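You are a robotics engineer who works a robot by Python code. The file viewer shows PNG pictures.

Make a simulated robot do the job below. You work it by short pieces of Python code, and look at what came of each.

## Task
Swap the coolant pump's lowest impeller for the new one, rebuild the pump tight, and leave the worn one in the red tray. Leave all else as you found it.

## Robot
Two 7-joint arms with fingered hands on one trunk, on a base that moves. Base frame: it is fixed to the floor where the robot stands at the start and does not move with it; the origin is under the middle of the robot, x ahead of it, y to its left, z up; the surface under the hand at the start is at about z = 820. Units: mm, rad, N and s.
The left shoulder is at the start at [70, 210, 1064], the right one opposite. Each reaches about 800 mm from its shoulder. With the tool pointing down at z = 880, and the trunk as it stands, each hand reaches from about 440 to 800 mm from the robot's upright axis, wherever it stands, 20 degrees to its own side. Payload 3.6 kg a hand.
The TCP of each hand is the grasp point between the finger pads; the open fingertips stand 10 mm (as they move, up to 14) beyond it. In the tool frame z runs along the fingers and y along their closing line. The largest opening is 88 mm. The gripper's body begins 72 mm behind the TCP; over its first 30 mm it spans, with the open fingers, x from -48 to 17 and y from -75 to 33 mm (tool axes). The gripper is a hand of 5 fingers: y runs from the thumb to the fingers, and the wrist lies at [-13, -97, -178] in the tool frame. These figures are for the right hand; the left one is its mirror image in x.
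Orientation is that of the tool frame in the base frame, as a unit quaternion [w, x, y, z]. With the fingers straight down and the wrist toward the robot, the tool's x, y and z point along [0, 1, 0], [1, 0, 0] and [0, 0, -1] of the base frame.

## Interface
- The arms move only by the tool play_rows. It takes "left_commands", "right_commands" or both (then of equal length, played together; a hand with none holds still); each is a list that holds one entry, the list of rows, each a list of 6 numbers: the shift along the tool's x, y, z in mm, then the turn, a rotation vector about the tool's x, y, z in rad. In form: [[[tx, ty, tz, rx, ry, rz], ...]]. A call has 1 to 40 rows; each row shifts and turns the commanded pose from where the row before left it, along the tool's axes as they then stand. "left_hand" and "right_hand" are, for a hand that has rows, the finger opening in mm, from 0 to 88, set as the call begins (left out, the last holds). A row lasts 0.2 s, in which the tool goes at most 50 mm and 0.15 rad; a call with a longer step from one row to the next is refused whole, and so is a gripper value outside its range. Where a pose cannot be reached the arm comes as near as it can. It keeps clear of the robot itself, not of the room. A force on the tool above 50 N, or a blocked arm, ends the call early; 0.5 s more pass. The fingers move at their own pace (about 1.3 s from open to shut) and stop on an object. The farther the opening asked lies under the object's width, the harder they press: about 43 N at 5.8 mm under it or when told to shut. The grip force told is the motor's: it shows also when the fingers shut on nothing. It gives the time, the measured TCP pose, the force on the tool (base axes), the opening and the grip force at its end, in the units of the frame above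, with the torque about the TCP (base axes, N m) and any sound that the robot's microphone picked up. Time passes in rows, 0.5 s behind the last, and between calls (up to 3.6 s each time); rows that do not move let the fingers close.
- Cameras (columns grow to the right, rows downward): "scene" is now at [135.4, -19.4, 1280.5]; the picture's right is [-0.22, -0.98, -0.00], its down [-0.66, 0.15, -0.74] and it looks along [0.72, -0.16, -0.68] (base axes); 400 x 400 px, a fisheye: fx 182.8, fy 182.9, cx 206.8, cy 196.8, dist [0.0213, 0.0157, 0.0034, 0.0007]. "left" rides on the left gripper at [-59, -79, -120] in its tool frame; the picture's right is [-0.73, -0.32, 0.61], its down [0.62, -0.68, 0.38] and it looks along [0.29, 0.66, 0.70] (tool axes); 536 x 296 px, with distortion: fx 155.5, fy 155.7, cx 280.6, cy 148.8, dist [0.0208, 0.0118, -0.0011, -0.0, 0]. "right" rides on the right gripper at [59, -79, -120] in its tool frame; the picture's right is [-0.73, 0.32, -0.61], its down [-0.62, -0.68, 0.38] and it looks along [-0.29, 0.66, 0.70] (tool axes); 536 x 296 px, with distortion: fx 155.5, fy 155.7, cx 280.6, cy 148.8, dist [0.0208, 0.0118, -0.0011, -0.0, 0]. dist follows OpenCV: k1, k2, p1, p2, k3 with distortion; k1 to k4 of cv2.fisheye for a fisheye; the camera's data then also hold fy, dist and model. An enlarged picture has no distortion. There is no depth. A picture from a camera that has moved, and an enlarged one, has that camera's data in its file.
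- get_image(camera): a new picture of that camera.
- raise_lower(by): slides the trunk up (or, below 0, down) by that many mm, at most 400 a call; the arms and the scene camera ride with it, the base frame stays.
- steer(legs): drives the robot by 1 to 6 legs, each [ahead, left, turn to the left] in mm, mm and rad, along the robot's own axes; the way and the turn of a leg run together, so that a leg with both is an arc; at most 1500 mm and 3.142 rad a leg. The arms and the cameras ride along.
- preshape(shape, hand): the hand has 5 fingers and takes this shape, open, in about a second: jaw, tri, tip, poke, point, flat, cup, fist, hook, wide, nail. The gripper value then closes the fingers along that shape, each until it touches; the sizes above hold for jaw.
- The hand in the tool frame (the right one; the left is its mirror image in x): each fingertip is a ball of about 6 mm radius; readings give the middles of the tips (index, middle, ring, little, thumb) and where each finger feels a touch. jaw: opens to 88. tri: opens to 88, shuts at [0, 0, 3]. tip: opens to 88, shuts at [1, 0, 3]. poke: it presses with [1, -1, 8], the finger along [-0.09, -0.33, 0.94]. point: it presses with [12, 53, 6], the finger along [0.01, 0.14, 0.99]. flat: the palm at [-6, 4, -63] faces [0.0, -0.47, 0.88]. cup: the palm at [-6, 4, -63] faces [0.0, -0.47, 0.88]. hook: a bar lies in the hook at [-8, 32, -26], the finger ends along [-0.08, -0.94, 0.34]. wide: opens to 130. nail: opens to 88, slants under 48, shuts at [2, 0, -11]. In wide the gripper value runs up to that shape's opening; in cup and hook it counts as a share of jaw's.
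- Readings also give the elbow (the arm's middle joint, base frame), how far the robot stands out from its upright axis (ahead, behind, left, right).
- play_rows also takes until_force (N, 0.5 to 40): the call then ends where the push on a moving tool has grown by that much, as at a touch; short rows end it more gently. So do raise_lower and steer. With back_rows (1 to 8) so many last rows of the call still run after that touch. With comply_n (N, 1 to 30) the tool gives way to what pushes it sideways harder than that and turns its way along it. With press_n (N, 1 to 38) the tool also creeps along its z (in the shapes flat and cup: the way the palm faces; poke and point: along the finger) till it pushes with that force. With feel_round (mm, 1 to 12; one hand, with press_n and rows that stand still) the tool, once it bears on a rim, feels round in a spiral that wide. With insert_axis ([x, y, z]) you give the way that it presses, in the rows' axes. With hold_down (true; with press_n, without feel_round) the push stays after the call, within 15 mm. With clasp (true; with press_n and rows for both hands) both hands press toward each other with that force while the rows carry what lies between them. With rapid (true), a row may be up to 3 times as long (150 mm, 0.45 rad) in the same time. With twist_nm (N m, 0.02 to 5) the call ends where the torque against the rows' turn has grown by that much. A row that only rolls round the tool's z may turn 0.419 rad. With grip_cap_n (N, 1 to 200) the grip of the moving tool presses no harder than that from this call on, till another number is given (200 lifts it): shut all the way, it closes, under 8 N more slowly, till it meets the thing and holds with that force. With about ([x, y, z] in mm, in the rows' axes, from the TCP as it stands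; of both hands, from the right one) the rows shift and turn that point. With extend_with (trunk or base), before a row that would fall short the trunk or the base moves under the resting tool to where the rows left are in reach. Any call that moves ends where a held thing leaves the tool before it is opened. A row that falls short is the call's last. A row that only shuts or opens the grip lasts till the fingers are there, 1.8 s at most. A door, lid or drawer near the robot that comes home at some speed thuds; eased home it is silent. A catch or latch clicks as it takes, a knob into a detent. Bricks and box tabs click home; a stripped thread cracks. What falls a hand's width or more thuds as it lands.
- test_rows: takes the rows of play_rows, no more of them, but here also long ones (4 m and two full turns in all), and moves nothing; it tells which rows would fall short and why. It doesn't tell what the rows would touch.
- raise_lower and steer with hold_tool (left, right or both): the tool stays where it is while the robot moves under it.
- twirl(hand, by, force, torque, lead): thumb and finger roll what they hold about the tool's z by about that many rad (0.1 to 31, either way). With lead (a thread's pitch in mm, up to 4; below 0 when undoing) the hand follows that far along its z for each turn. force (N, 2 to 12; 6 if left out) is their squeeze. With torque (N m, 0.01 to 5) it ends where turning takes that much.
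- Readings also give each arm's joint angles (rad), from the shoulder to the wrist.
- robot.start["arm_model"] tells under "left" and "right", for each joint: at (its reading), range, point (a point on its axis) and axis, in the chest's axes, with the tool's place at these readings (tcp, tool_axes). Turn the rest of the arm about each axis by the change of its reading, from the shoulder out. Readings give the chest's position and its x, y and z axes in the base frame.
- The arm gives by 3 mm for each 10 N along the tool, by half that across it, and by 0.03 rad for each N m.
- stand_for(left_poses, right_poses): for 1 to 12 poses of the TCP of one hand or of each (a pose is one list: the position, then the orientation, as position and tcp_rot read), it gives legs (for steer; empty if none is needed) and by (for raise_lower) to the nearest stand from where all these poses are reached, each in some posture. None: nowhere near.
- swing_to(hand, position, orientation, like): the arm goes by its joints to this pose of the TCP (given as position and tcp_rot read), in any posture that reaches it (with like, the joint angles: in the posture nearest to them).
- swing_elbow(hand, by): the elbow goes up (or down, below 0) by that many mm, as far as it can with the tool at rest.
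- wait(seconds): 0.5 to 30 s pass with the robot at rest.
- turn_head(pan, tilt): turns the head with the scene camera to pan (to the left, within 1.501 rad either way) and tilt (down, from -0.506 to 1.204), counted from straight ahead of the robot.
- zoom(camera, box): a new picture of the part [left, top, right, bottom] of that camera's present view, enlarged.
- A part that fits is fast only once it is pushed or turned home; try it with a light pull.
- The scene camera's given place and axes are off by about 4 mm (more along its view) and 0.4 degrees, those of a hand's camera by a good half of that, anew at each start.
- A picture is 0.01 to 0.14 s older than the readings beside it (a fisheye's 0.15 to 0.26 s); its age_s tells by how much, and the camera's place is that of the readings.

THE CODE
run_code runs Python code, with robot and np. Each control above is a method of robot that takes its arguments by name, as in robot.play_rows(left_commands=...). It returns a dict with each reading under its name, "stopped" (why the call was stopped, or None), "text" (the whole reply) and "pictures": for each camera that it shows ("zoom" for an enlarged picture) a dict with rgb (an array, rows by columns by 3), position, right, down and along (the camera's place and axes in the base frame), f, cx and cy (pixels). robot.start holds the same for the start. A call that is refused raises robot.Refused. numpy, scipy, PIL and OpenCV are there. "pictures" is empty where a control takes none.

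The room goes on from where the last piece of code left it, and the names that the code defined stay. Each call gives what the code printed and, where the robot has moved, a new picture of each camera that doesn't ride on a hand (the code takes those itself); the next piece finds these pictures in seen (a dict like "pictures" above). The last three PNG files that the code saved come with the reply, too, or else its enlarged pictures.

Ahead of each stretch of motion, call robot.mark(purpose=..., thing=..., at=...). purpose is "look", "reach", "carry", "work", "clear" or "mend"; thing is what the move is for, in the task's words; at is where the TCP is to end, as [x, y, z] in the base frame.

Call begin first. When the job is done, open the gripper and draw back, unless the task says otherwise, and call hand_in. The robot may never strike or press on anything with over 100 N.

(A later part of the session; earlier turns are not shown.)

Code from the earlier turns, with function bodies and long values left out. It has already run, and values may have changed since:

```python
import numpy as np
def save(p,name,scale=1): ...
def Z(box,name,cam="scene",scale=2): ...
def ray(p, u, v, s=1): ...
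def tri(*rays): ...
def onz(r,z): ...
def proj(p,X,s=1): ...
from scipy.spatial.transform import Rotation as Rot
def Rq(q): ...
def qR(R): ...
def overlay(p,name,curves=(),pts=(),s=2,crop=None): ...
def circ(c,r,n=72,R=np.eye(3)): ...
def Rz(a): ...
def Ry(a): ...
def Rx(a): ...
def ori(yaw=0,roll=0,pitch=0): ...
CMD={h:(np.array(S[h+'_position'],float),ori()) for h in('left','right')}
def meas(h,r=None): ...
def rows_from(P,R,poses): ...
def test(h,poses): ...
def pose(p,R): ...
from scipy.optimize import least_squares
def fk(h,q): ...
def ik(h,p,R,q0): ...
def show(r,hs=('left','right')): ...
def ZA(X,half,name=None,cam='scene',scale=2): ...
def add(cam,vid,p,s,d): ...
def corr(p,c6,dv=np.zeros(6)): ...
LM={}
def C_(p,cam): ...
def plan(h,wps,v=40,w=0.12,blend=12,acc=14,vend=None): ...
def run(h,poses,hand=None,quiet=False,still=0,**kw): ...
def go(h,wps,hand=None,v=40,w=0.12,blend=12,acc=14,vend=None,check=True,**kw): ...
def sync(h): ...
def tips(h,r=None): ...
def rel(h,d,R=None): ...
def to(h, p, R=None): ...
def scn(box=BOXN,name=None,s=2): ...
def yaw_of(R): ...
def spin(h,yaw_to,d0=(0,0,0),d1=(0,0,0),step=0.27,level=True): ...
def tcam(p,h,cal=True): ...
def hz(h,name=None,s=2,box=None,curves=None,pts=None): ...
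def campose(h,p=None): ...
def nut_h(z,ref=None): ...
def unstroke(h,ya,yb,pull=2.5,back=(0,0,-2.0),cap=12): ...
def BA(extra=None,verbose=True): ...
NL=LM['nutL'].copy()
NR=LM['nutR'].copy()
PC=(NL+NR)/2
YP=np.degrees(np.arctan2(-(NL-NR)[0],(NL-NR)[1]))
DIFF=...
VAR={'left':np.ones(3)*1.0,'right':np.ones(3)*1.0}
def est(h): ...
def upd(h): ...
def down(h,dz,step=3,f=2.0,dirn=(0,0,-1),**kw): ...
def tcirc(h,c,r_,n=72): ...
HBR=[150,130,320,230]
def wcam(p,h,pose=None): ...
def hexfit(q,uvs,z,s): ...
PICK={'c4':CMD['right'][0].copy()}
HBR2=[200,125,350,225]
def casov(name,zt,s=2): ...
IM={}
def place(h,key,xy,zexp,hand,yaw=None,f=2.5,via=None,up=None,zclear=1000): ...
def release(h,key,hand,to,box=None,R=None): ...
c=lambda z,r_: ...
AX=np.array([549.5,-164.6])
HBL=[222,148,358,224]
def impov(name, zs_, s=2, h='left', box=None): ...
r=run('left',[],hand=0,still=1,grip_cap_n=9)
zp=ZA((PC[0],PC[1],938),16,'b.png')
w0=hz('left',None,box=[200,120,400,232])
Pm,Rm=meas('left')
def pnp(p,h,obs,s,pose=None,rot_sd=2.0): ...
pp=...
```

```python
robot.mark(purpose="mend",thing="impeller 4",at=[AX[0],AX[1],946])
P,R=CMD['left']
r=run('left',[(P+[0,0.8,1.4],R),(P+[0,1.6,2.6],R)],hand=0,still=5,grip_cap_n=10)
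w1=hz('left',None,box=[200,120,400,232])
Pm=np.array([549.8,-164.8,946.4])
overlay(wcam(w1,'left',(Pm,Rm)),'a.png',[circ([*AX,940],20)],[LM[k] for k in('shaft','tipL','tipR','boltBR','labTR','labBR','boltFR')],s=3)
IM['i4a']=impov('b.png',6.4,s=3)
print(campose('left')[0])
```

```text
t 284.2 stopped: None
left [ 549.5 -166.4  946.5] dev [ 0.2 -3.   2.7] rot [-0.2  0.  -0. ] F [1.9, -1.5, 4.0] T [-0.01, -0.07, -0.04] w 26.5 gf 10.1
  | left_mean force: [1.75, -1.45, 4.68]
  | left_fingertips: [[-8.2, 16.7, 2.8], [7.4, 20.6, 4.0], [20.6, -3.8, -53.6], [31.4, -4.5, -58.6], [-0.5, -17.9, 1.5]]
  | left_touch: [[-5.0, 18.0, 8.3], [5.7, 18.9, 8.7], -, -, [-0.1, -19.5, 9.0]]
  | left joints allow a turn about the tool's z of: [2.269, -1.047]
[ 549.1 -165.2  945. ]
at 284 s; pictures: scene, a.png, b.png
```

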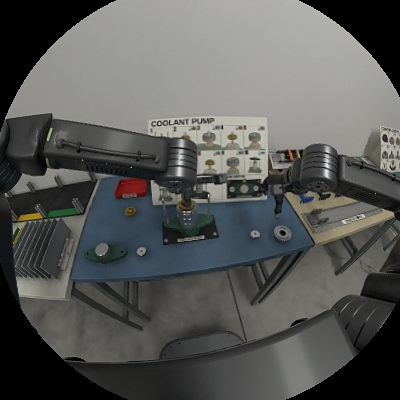

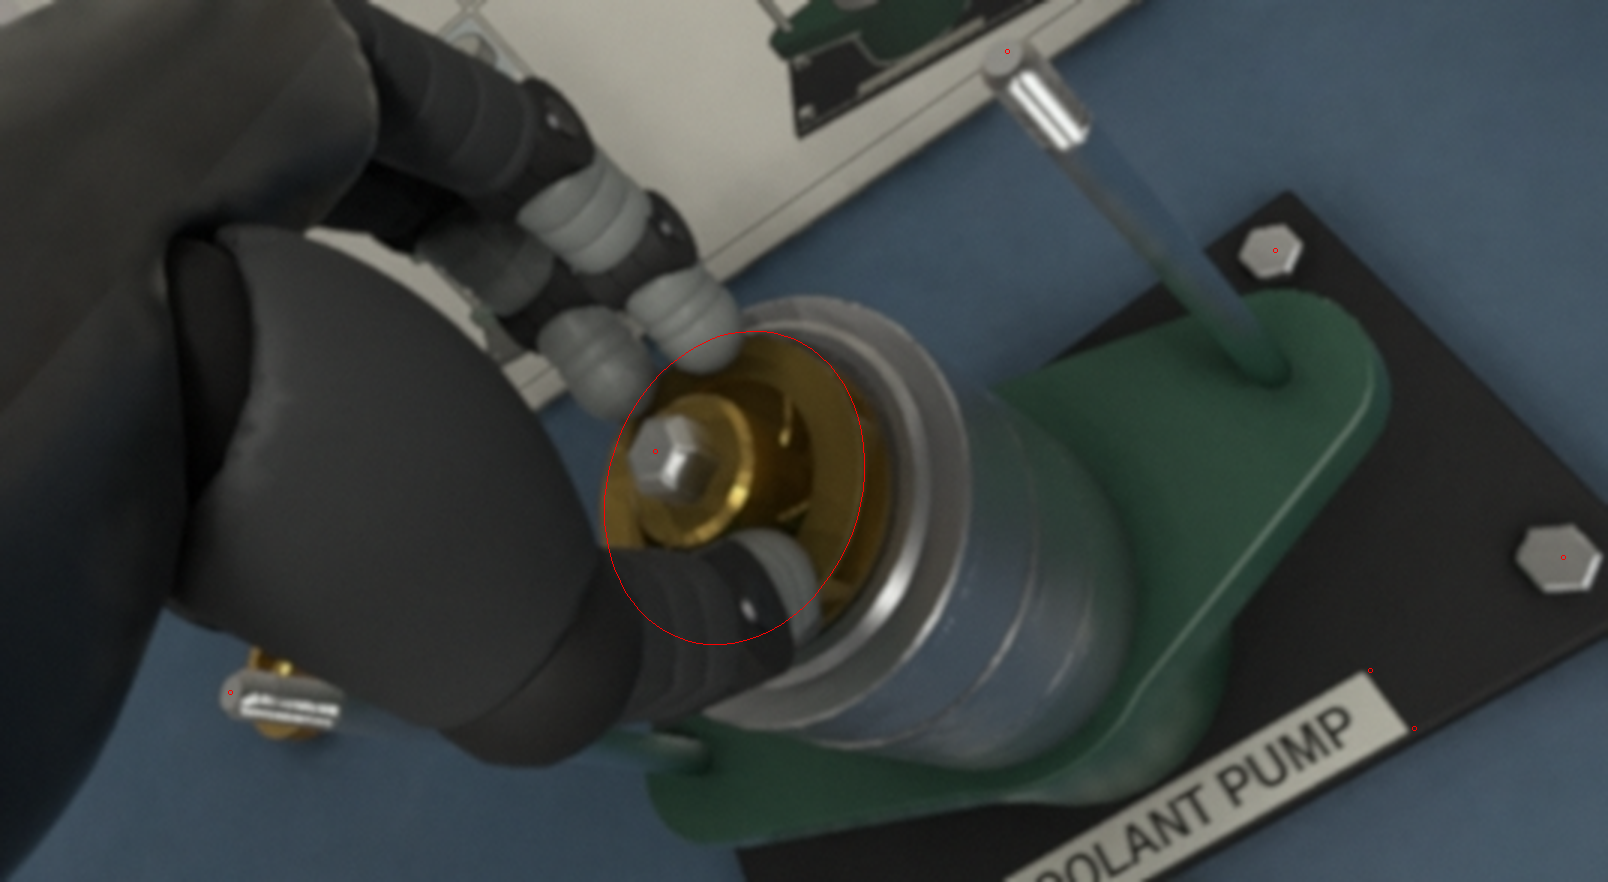

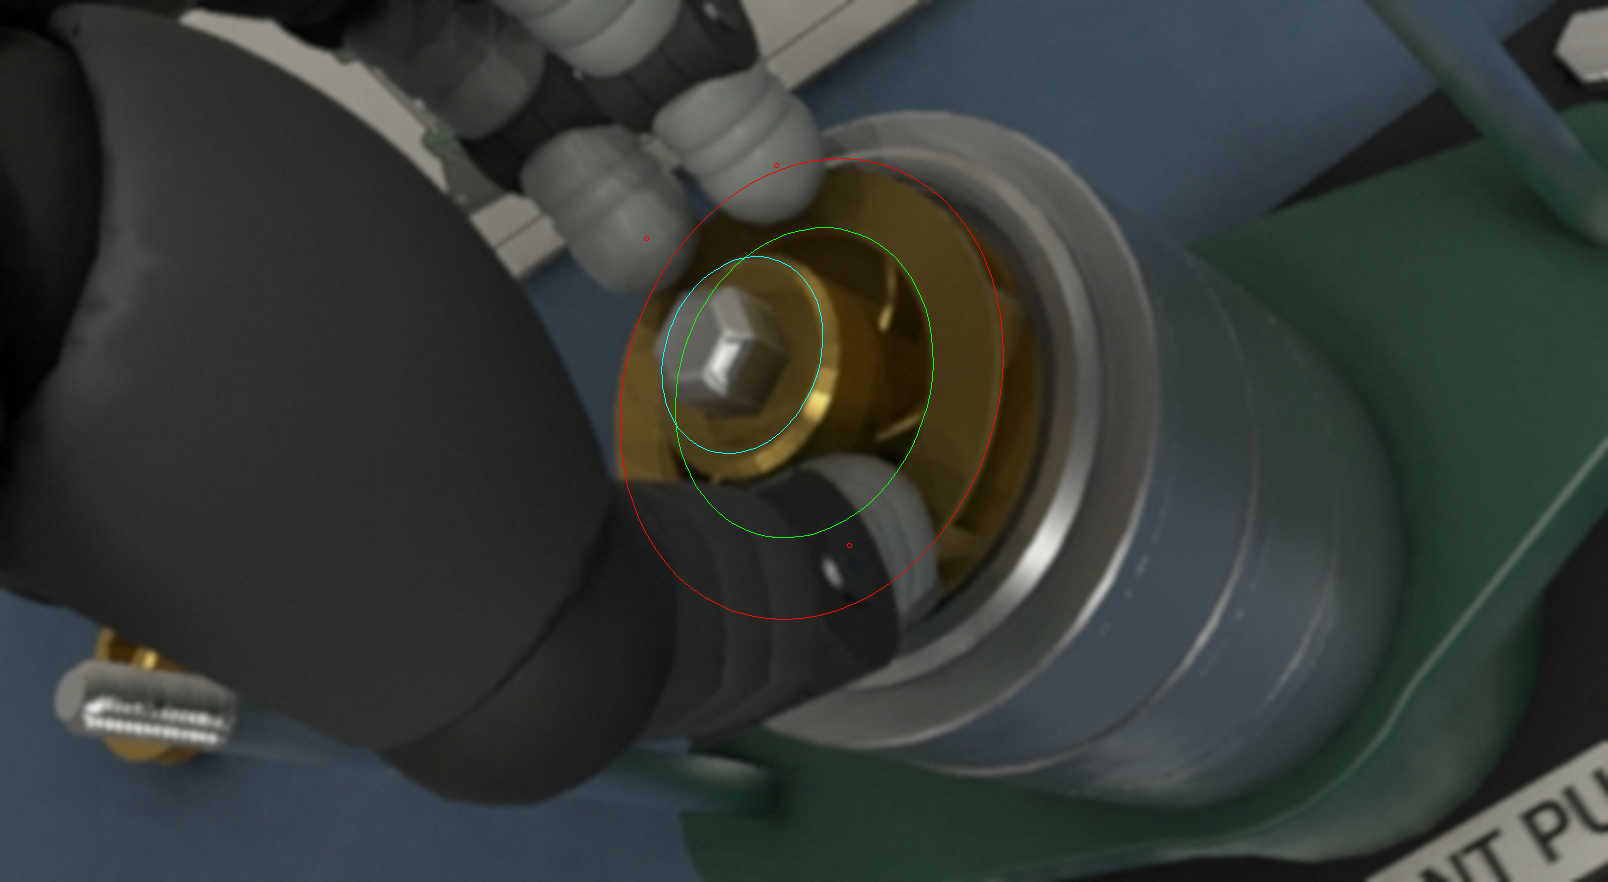

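```python
P,R=CMD['left']
r=run('left',[(P+[0,0,3],R),(P+[0,0,5.5],R)],hand=21,still=2)
w1=hz('left',None,box=[200,120,400,232])
Pm=np.array([549.8,-164.8,948.4])
overlay(wcam(w1,'left',(Pm,Rm)),'a.png',[circ([*AX,940],20)],[LM[k] for k in('shaft','tipL','tipR','boltBR','labTR','labBR','boltFR')],s=3)
IM['i4a']=impov('b.png',8.4,s=3)
print(campose('left')[0],CMD['left'][0])
```

```text
t 285.1 stopped: None
left [ 549.5 -165.4  949.8] dev [ 0.2 -2.   0.5] rot [ 0.   0.2 -0. ] F [1.3, -0.7, -1.2] T [-0.01, 0.0, 0.0] w 25.5 gf 6.9
  | left_mean force: [1.59, -0.33, -0.64]
  | left_fingertips: [[-6.9, 16.9, 2.8], [7.7, 19.7, 4.0], [21.3, -2.8, -54.3], [31.4, -4.5, -58.6], [-0.5, -17.9, 1.5]]
  | left_touch: [[-4.2, 17.3, 9.2], [3.6, 19.0, 10.0], -, -, [0.6, -20.3, 9.1]]
  | left joints allow a turn about the tool's z of: [2.269, -1.047]
[ 548.4 -164.7  948.3] [ 549.3 -163.4  949.3]
at 285 s; pictures: scene, a.png, b.png
```

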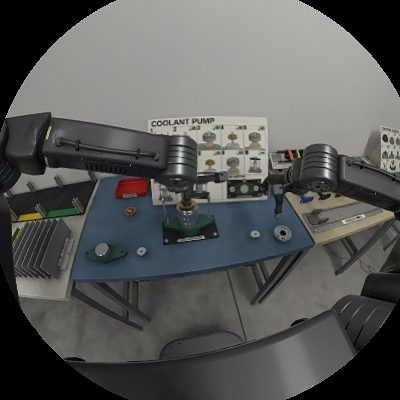

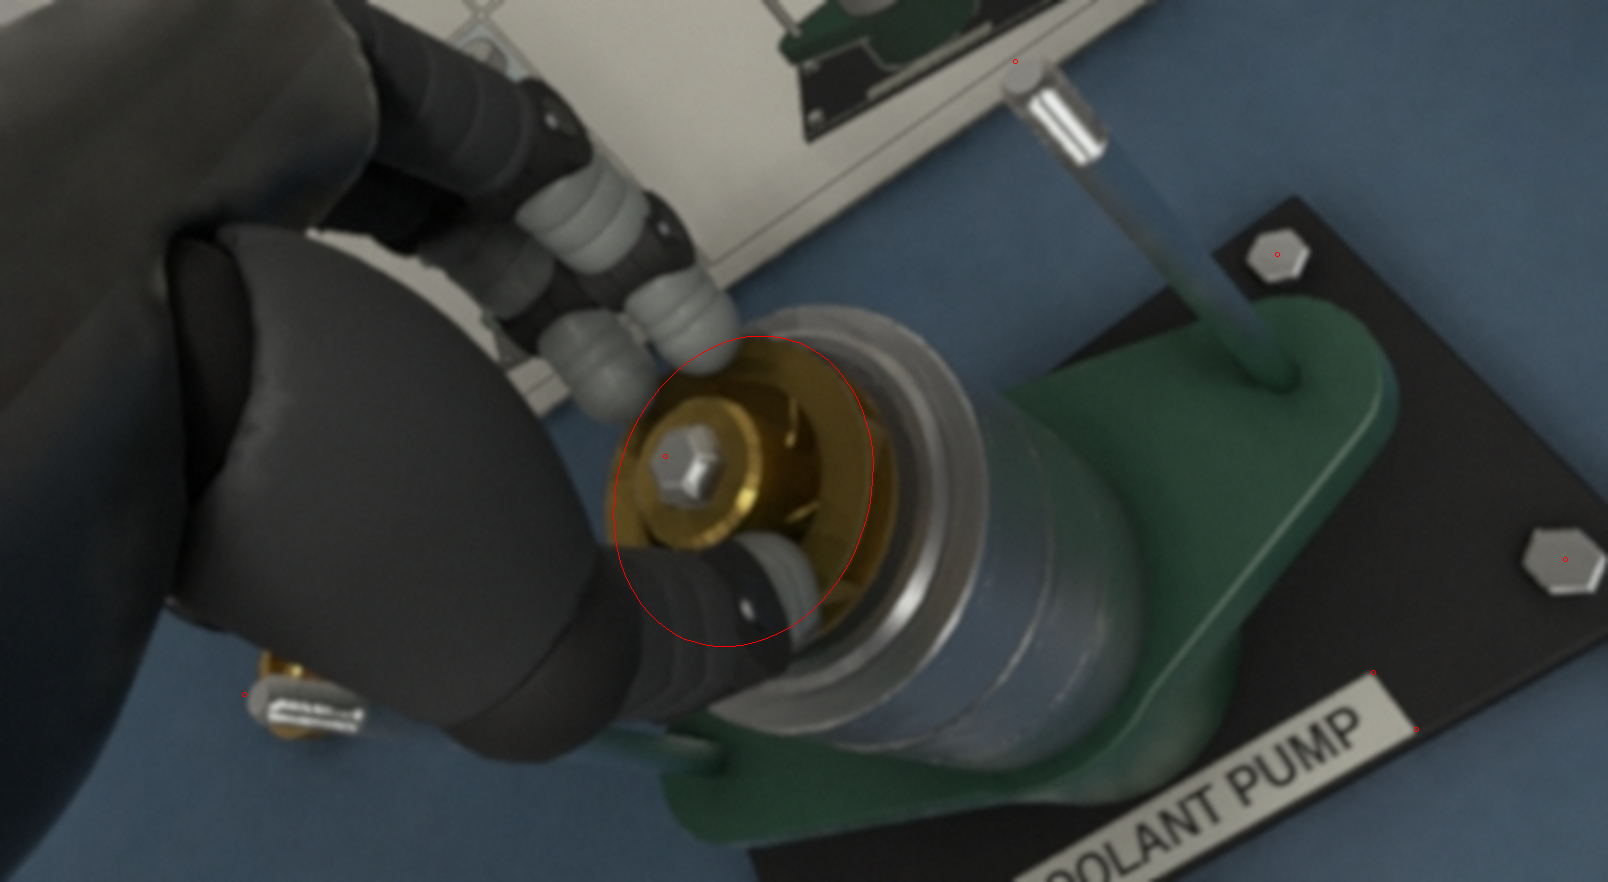

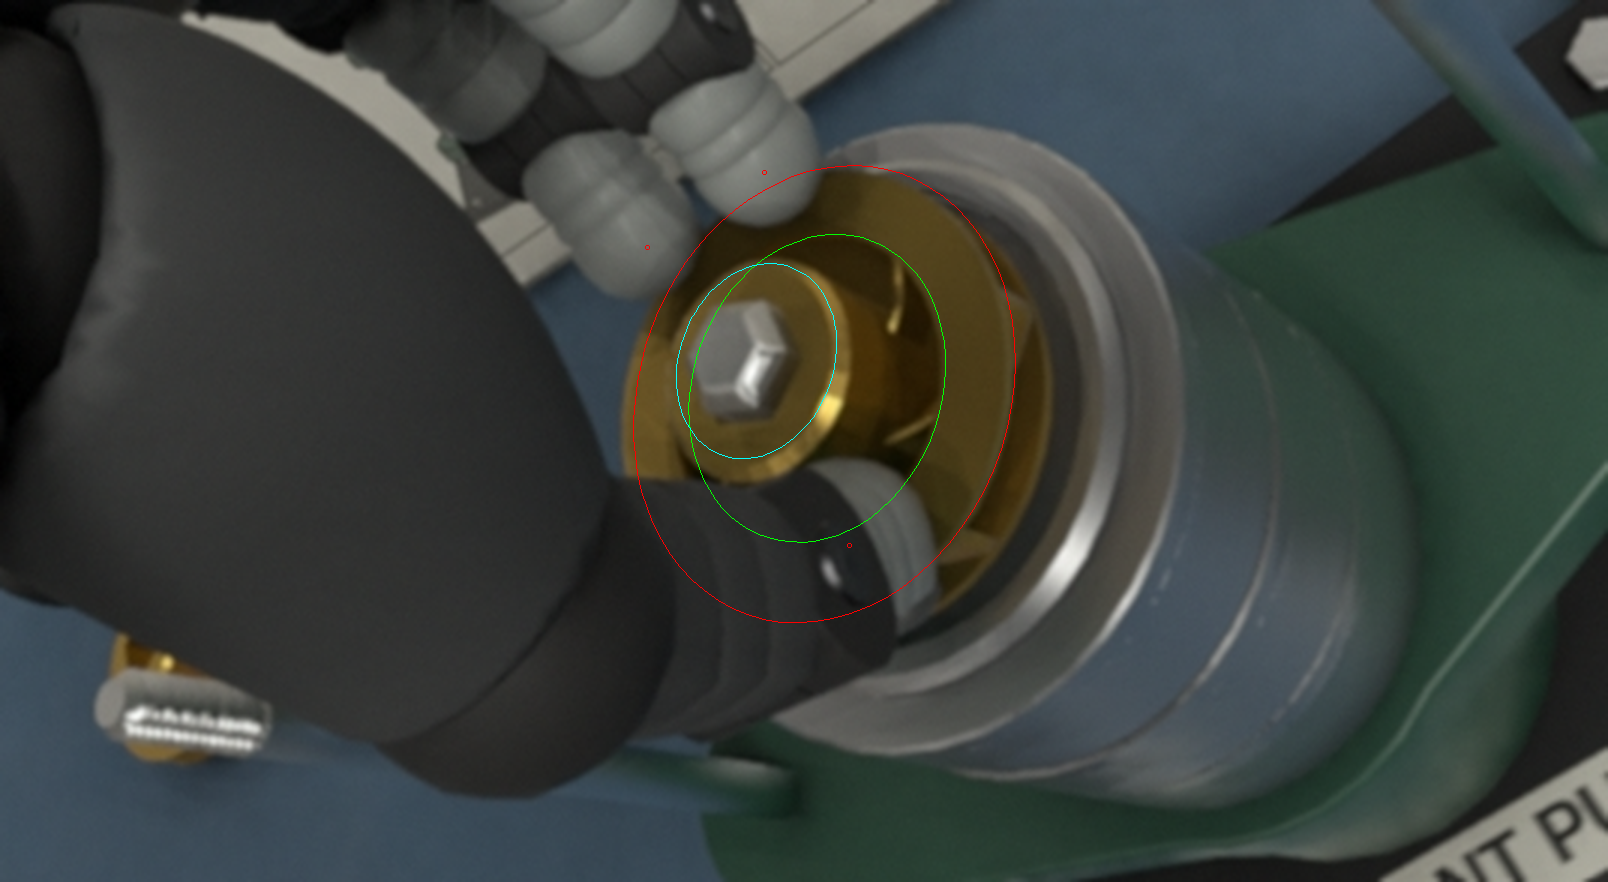

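```python
pp=pnp(w1,'left',{'shaft':(678,465),'tipL':(259,703),'tipR':(1022,76),'boltBR':(1277,255),'boltFR':(1563,560),'labTR':(1373,673),'labBR':(1417,730)},3,meas('left'))
print(np.degrees(Rot.from_matrix(pp[1]@CMD['left'][1].T).as_rotvec()))
print('pitch +1.3 thumb dz',(ori(YP,0,1.3)@np.array([0,-25,0]))[2])
```

```text
pnp [ 550.  -165.2  950.8] rot [ 1.4  1.8 -2. ] sd [0.2 0.1 0.2] res [-1.3 -0.4  0.  -0.6  0.6  0.3  0.4  1.6  0.1  0.4  0.2 -0.4 -0.  -0.5]
[ 0.1  0.3 -0.1]
pitch +1.3 thumb dz 0.5671833393195339
at 285 s; pictures: none, as the robot has not moved
```

```python
EO={'left':np.array([0.6,0.1,2.3]),'right':np.zeros(3)}
def est(h):
    c=campose(h)[0]; m=meas(h)[0]; DIFF[h].append(m-c); b=np.sum(DIFF[h],0)/(len(DIFF[h])+2)
    return (c+m-b)/2+EO[h]
CMD['left']=(np.array([549.8,-165.1,951.0]),CMD['left'][1]); VAR['left']=np.ones(3)*0.08
RI=ori(YP,0,-1.6)
r=run('left',[(np.array([AX[0],AX[1],948.2]),CMD['left'][1])],quiet=True)
r=run('left',[],hand=52,still=1,quiet=True)
r=go('left',[((AX[0],AX[1],940.0),RI)],v=6,acc=4,quiet=True,still=2); print(r['left_mean force'],r['left_fingertips'],r.get('left_touch'))
r=run('left',[],hand=0,still=2,grip_cap_n=7)
w1=hz('left',None,box=[200,120,400,232])
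overlay(wcam(w1,'left'),'a.png',[circ([*AX,940],20)],[LM[k] for k in('shaft','tipL','tipR','boltBR','labTR','labBR','boltFR')],s=3)
zp=ZA((PC[0],PC[1],938),16,'b.png')
```

```text
[-0.45, -0.16, 0.32] [[-6.5, 32.2, 4.5], [7.3, 31.9, 2.9], [20.7, -6.1, -47.6], [30.0, -7.2, -52.0], [0.1, -31.7, 2.6]] None
t 289.9 stopped: None
left [ 548.6 -165.2  939. ] dev [-0.9 -0.6 -1. ] rot [-0.2  0.4  0.2] F [0.1, 0.3, 0.1] T [0.02, -0.01, -0.03] w 34.4 gf 6.8
  | left_mean force: [0.27, 0.02, 0.0]
  | left_fingertips: [[-6.6, 21.6, 3.0], [7.1, 22.2, 2.5], [21.1, -7.0, -51.8], [29.7, -7.0, -55.9], [0.6, -23.6, 2.5]]
  | left_touch: [[-6.2, 18.4, 3.2], [5.7, 17.8, 3.3], -, -, [-0.3, -19.7, 2.1]]
  | left joints allow a turn about the tool's z of: [2.443, -1.047]
at 290 s; pictures: scene, a.png, b.png
```

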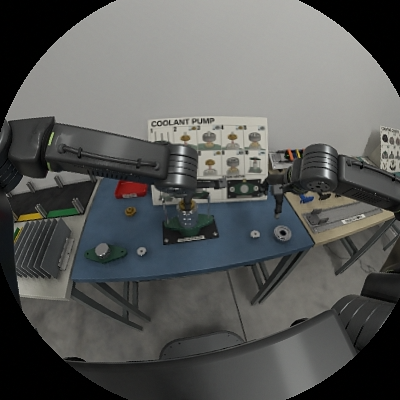

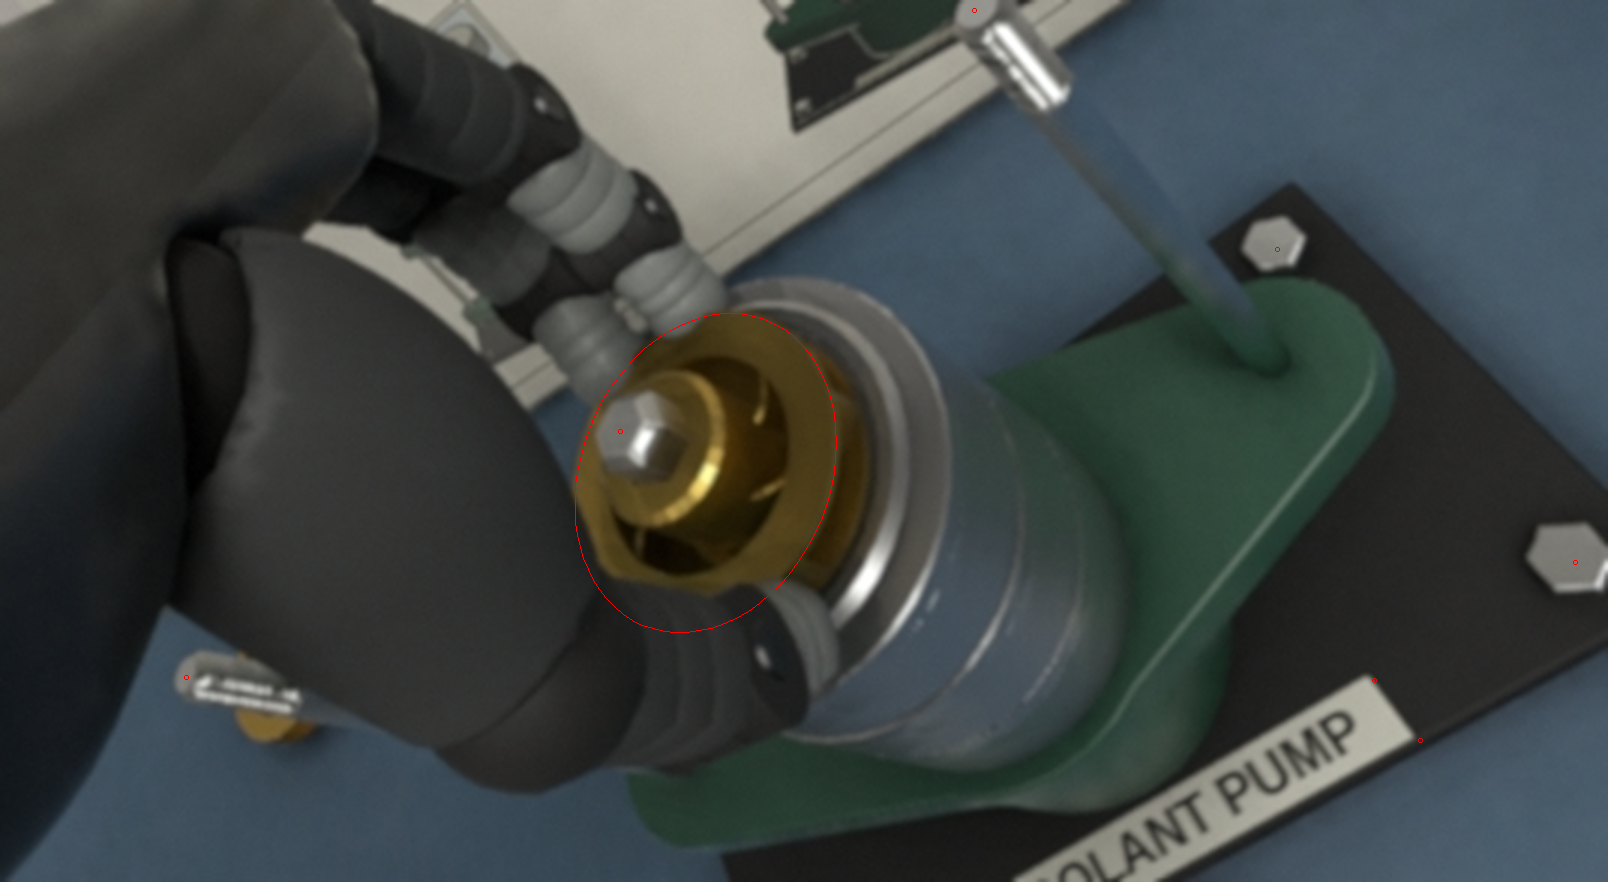

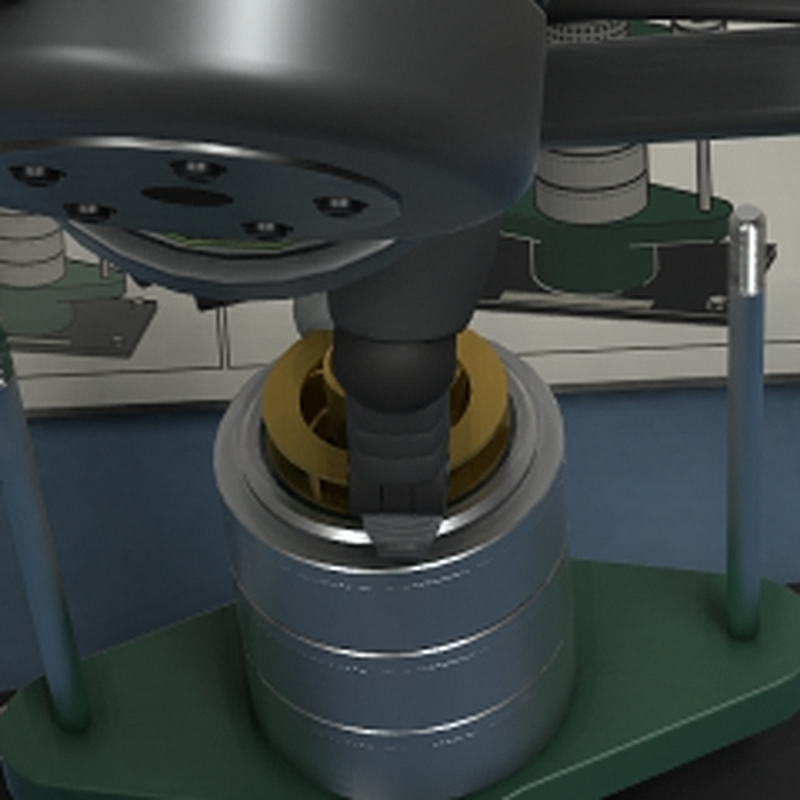

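```python
robot.mark(purpose="carry",thing="impeller 4",at=[590,160,833])
PICK['i4']=CMD['left'][0].copy()
IM['i4a']=impov(None,0)
r=down('left',34,step=4.5,f=6,dirn=(0,0,1))
IM['i4b']=impov('a.png',0,s=3)
zp=ZA((PC[0],PC[1],950),20,'b.png')
```

```text
t 292.0 stopped: None
left [ 549.6 -165.   971.6] dev [ 0.1 -0.4 -2.4] rot [-0.2  0.4  0.2] F [-0.2, -0.3, -0.2] T [-0.02, -0.04, 0.01] w 34.3 gf 7.2
  | left_fingertips: [[-6.6, 21.6, 3.0], [7.1, 22.2, 2.5], [21.5, -6.4, -53.6], [31.6, -6.2, -58.4], [0.1, -25.0, 2.7]]
  | left_touch: [[-5.2, 18.2, 2.6], [6.1, 18.0, 2.8], -, -, [0.4, -19.9, 2.3]]
  | left joints allow a turn about the tool's z of: [2.269, -0.873]
at 292 s; pictures: scene, a.png, b.png
```

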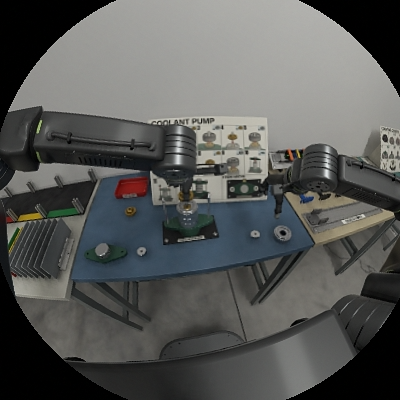

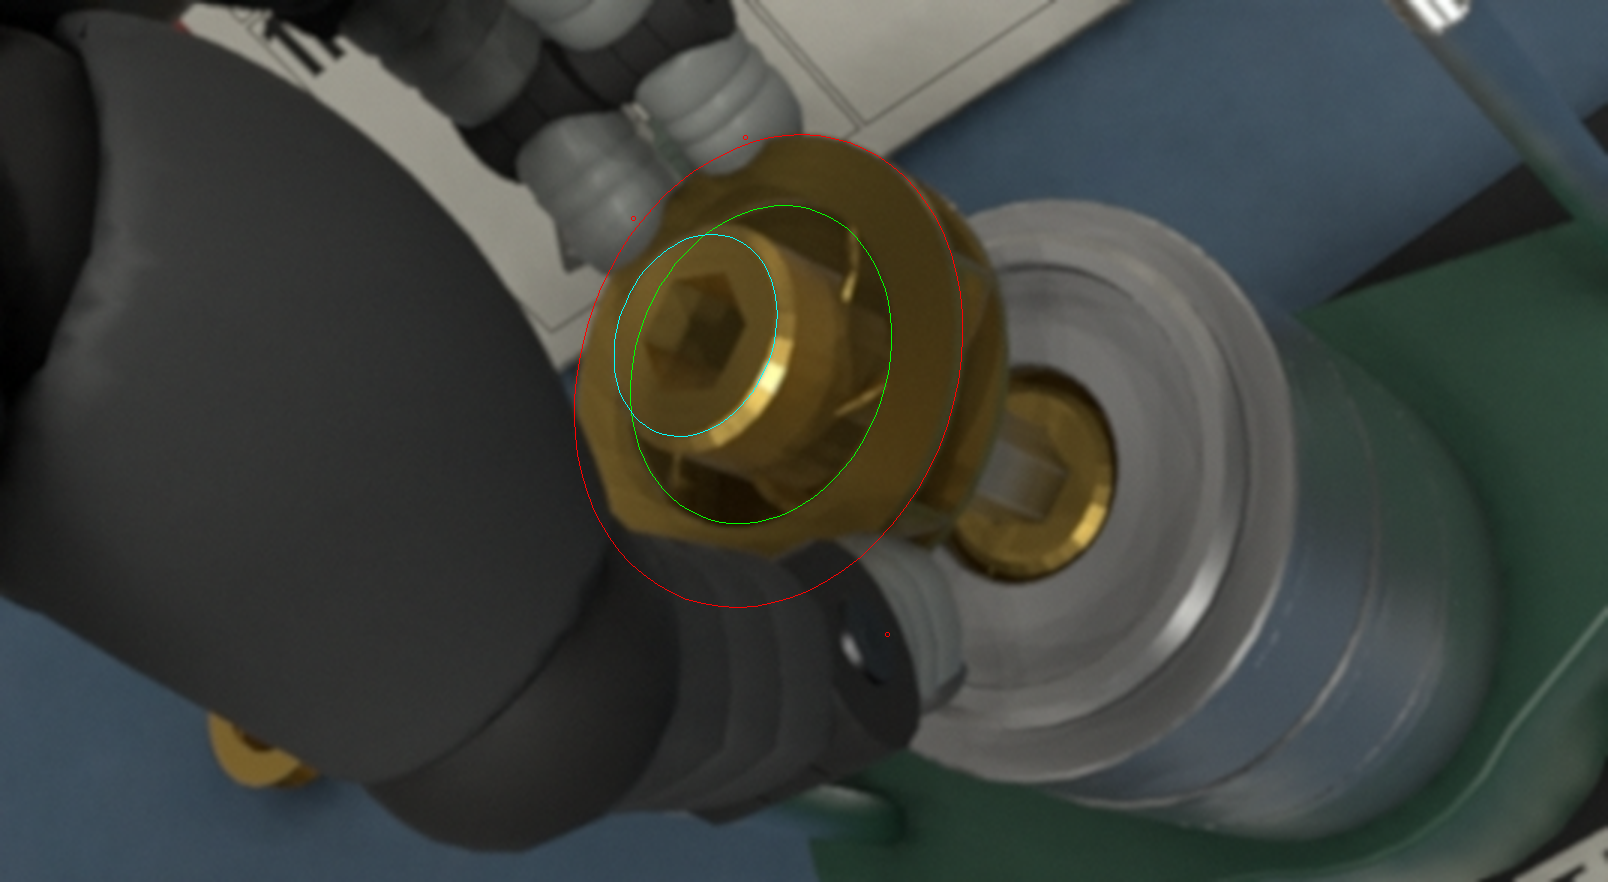

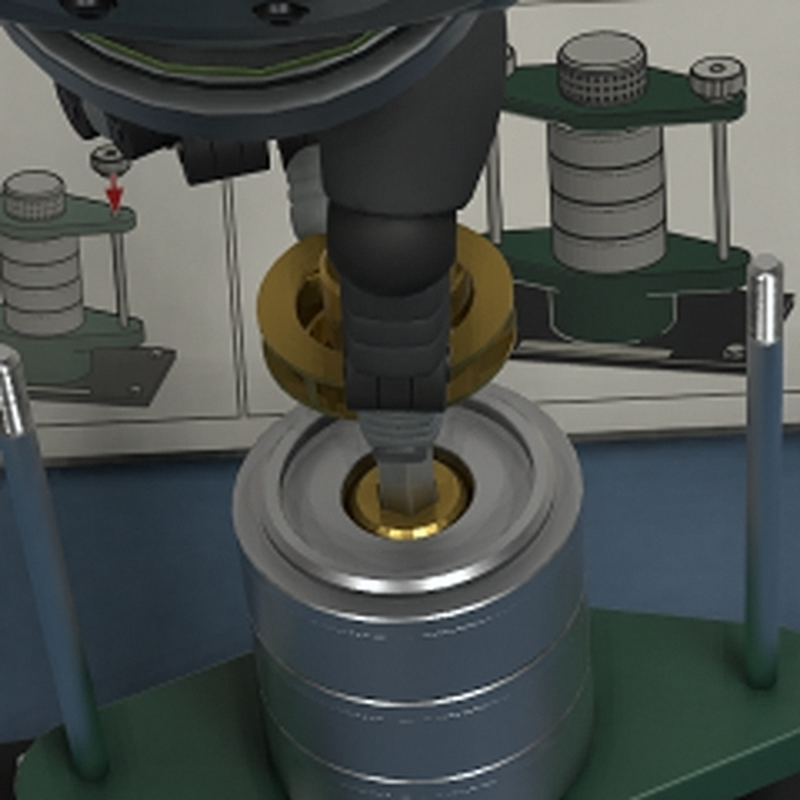

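```python
r=place('left','i4',(597,160),833.8,52,f=2.0,zclear=990,via=[((565,-50,996),None)])
IM['i4c']=impov('a.png',0,s=2)
print(r['left_elbow'])
```

```text
t 297.4 stopped: stopped in row 6 (left hand): the force on the tool changed by as much as was asked; the commanded pose now lies on the row's line, as far along as the tool got
left [596.4 158.9 831.9] dev [0. 0. 0.] rot [0. 0. 0.] F [0.5, -1.0, -1.1] T [0.0, -0.02, 0.0] w 34.3 gf 6.7
  | left_fingertips: [[-6.6, 21.6, 3.0], [7.1, 22.2, 2.5], [21.5, -6.4, -53.6], [31.6, -6.2, -58.4], [0.0, -24.2, 1.6]]
  | left_touch: [[-5.6, 17.2, 3.6], [5.4, 18.0, 2.7], -, -, [0.4, -20.1, 1.5]]
  | left joints allow a turn about the tool's z of: [1.92, -1.745]
  | stopped in row 6 (left hand): the force on the tool changed by as much as was asked; the commanded pose now lies on the row's line, as far along as the tool got
i4 (array([597.2, 160.2, 833.4]), np.float64(-2.261574045055206))
[284.8, 362.3, 1096.4]
at 297 s; pictures: scene, a.png
```

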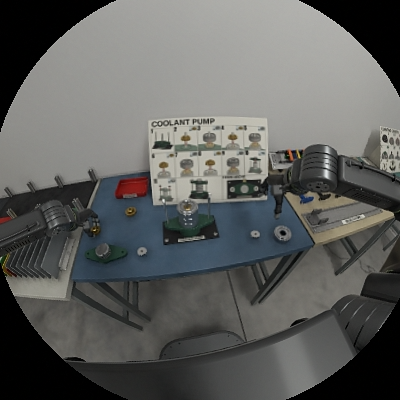

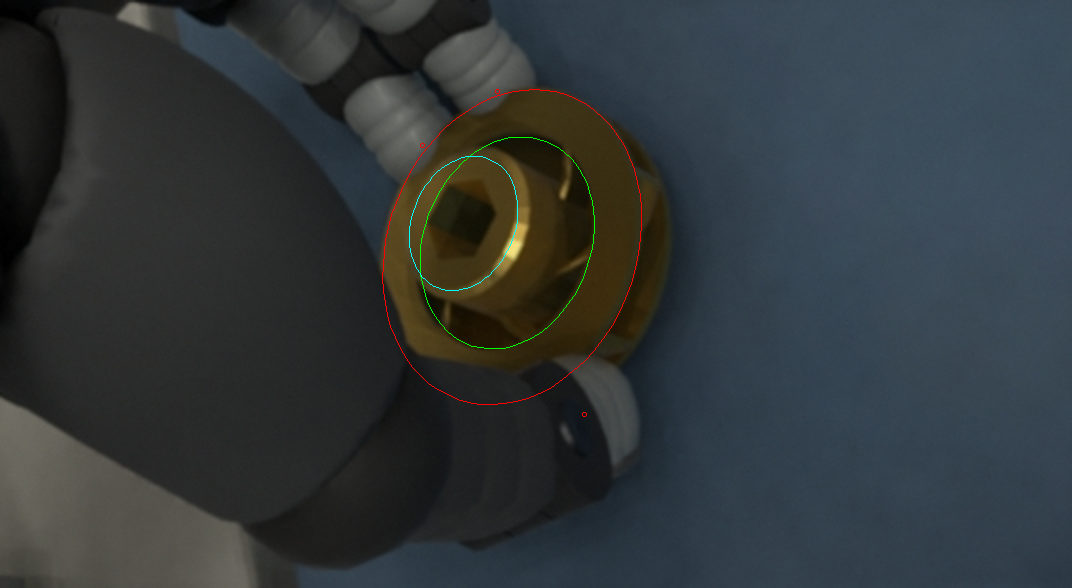

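```python
IM['i4d']=release('left','impeller 4',52,(580,110,940),HBL)
def take_casing(k,zg,guard=False):
    key='c%d'%k
    robot.mark(purpose="reach",thing="casing %d"%k,at=[AX[0],AX[1],zg])
    P=CMD['right'][0]
    r=go('right',[((P[0]+10,P[1]+30,1000),None),((AX[0],AX[1]-12,1008),ori(YP)),((AX[0],AX[1],965),ori(YP)),((AX[0],AX[1],zg+24),ori(YP))],hand=74,blend=22,quiet=True); print(upd('right'))
    if r['stopped']: return r
    IM[key+'h']=hz('right',None,box=HBR)
    r=go('right',[((AX[0],AX[1],zg),None)],v=12,acc=7,quiet=True); print(upd('right'),r['right_force'])
    if r['stopped']: return r
    r=run('right',[],hand=0,still=1,grip_cap_n=14,quiet=True); print(r['right_touch'],r['right_force'])
    PICK[key]=CMD['right'][0].copy()
    IM[key+'a']=casov('a.png',-6)
    return r
r=take_casing(3,923)
assert sum(t is not None for t in r['right_touch'])==3 and r['right_grip_width']>46
robot.mark(purpose="carry",thing="casing 3",at=[545,-445,837])
r=down('right',30,step=5,f=8,dirn=(0,0,1))
IM['c3b']=casov('b.png',-6)
```

```text
[ 0.5  0.  -0.1]
[ 1.4 -0.1  0.6] [0.4, 0.1, -0.3]
[[6.1, 26.8, 3.2], [-7.0, 26.8, 2.3], None, None, [-0.6, -29.8, 1.8]] [-0.2, -0.3, 0.1]
t 308.8 stopped: None
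right [ 549.7 -165.6  952.2] dev [-0.1 -1.  -1. ] rot [ 0.1  0.1 -0.2] F [0.0, 0.3, -1.4] T [0.0, 0.0, -0.02] w 50.2 gf 13.4
  | right_fingertips: [[6.2, 29.9, 2.9], [-7.7, 30.2, 3.0], [-20.6, -4.8, -53.7], [-31.2, -4.1, -57.8], [0.5, -34.0, 3.1]]
  | right_touch: [[7.3, 26.2, 2.0], [-7.1, 27.3, 2.7], -, -, [-1.5, -29.7, 2.0]]
  | right joints allow a turn about the tool's z of: [1.396, -2.443]
at 309 s; pictures: scene, a.png, b.png
```

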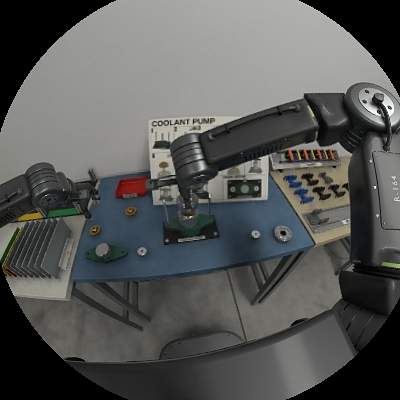

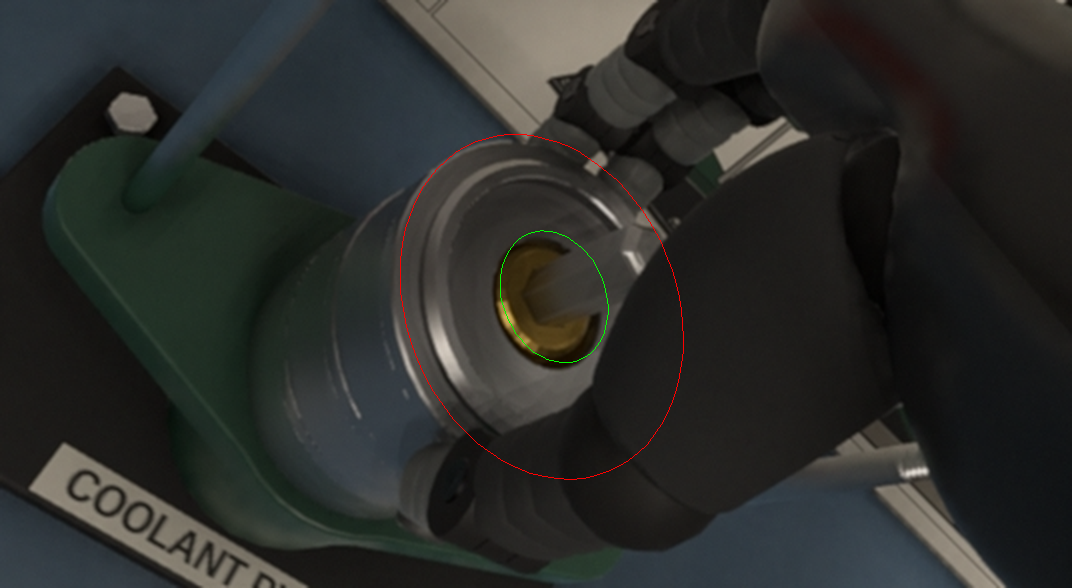

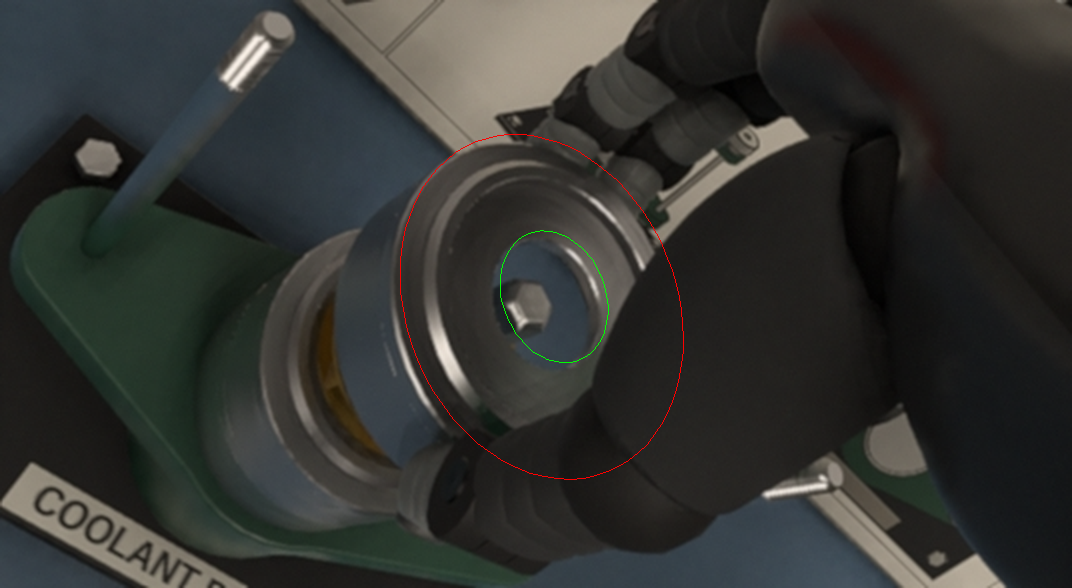

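```python
r=place('right','c3',(545,-448),837,70,via=[((545,-280,1003),None)])
assert r['stopped']
IM['c3d']=release('right','casing 3',70,(515,-385,950),HBR2)
def hover_imp(k,zs_,dz=19,hand=52,R=None):
    R=RI if R is None else R
    robot.mark(purpose="reach",thing="impeller %d"%k,at=[AX[0],AX[1],zs_])
    P=CMD['left'][0]
    r=go('left',[((P[0]-10,P[1]-50,1000),None),((AX[0],AX[1]+12,1006),R),((AX[0],AX[1],962),R)]+([((AX[0],AX[1],zs_+dz),R)] if zs_+dz<960 else []),hand=hand,blend=22,quiet=True); print(upd('left'),CMD['left'][0])
    return wide('left')
WB={'left':[200,120,400,232],'right':[150,120,350,232]}
KP={'left':('shaft','tipL','tipR','boltBR','labTR','labBR','boltFR'),'right':('shaft','tipL','tipR','boltBL','labTL','labBL','boltFL')}
def wide(h,name='a.png',curves=()):
    w=hz(h,None,box=WB[h]); q=wcam(w,h)
    overlay(q,name,list(curves),[LM[k] for k in KP[h]],s=3)
    print({k:tuple(np.round(proj(q,LM[k],3)).astype(int).tolist()) for k in KP[h]})
    return w
w=hover_imp(3,920)
```

```text
t 313.6 stopped: stopped in row 5 (right hand): the force on the tool changed by as much as was asked; the commanded pose now lies on the row's line, as far along as the tool got
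right [ 545.1 -450.3  836.4] dev [0. 0. 0.] rot [0. 0. 0.] F [1.0, -0.8, 0.6] T [0.0, -0.04, -0.06] w 49.8 gf 13.9
  | right_fingertips: [[6.2, 29.9, 2.9], [-7.7, 30.2, 3.0], [-20.6, -4.8, -53.7], [-31.2, -4.1, -57.8], [0.4, -33.1, 3.4]]
  | right_touch: [[7.1, 26.3, 3.4], [-6.9, 26.6, 3.1], -, -, [-0.1, -30.2, 1.8]]
  | right joints allow a turn about the tool's z of: [1.222, -2.094]
  | stopped in row 5 (right hand): the force on the tool changed by as much as was asked; the commanded pose now lies on the row's line, as far along as the tool got
c3 (array([ 545. , -448.4,  837.4]), np.float64(-2.261574045055206))
[0.2 0.4 0.3] [ 549.5 -164.5  939.1]
{'shaft': (616, 429), 'tipL': (181, 676), 'tipR': (972, 5), 'boltBR': (1277, 247), 'labTR': (1374, 679), 'labBR': (1420, 740), 'boltFR': (1575, 561)}
at 322 s; pictures: scene, a.png
```

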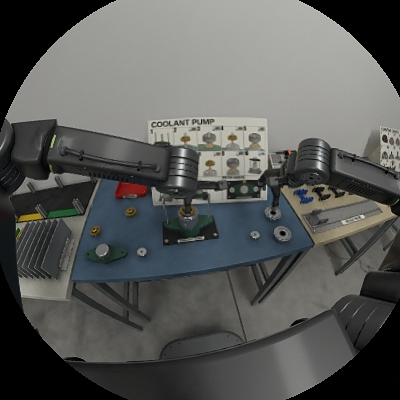

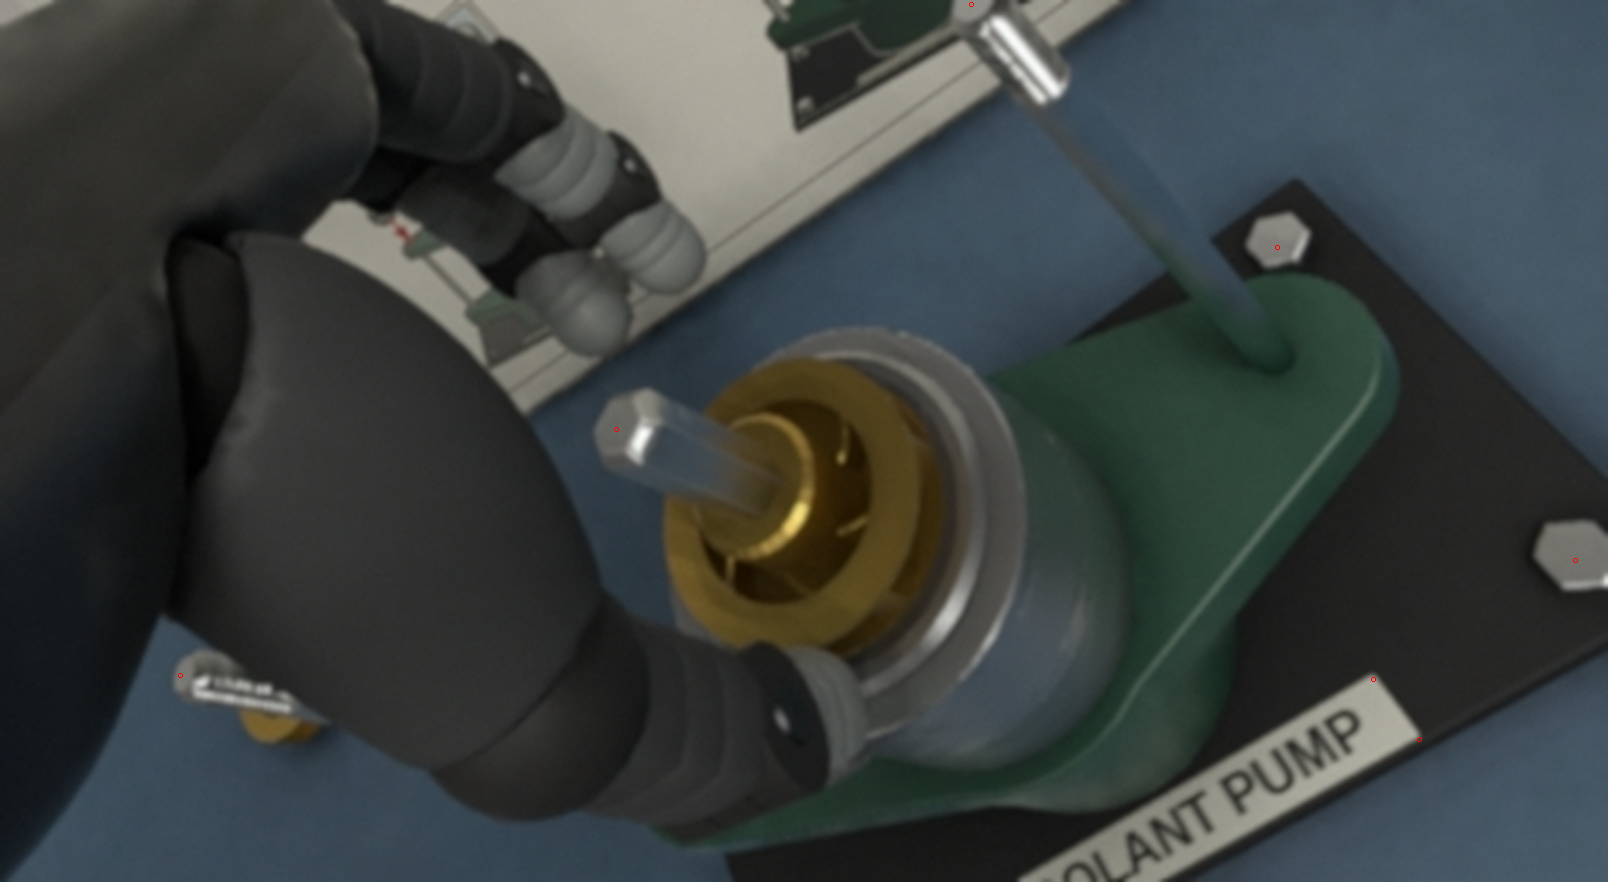

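```python
pp=pnp(w,'left',{'shaft':(617,430),'tipL':(185,676),'tipR':(972,4),'boltBR':(1277,239),'boltFR':(1577,553),'labTR':(1374,673),'labBR':(1420,735)},3,meas('left'))
CMD['left']=(pp[0],CMD['left'][1]); VAR['left']=np.ones(3)*0.08
def take_imp(k,zs_,lift):
    key='i%d'%k
    r=go('left',[((AX[0],AX[1],zs_),None)],v=10,acc=6,quiet=True,still=2); print(r['left_mean force'],r.get('left_touch'))
    r=run('left',[],hand=0,still=2,grip_cap_n=7,quiet=True); print(r['left_mean force'],r.get('left_touch'),r['left_grip_width'])
    PICK[key]=CMD['left'][0].copy(); IM[key+'a']=impov('a.png',0)
    t=r['left_touch']; assert all(t[i] is not None and t[i][2]<5.5 for i in(0,1,4)) and r['left_grip_width']>32
    robot.mark(purpose="carry",thing="impeller %d"%k,at=[597,105,833] if k==3 else [587,52,833])
    r=down('left',lift,step=5,f=6,dirn=(0,0,1))
    IM[key+'b']=impov('b.png',0)
    return r
r=take_imp(3,920,53)
```

```text
pnp [ 549.4 -164.3  939.2] rot [ 2.2  1.1 -0.1] sd [0.2 0.1 0.2] res [ 0.6 -0.8 -0.7  0.2 -0.  -0.1  0.1  1.5 -0.7  0.8  0.5  0.   0.3 -1.1]
[-0.3, -0.38, -0.26] None
[0.19, -0.15, 0.26] [[-5.9, 18.3, 2.9], [6.2, 18.1, 3.4], None, None, [1.4, -20.3, 3.0]] 34.7
t 327.7 stopped: None
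left [ 549.1 -164.   971. ] dev [-0.4  0.6 -2. ] rot [ 0.1  0.2 -0. ] F [-0.4, 0.5, -0.5] T [0.04, -0.03, 0.0] w 33.1 gf 6.8
  | left_fingertips: [[-7.6, 22.1, 2.7], [7.3, 23.0, 3.9], [20.3, -5.0, -55.4], [30.9, -4.8, -58.9], [0.8, -23.5, 2.5]]
  | left_touch: [[-6.5, 18.0, 2.1], [6.4, 19.0, 2.3], -, -, [0.9, -20.7, 2.2]]
  | left joints allow a turn about the tool's z of: [2.269, -0.873]
at 328 s; pictures: scene, a.png, b.png
```

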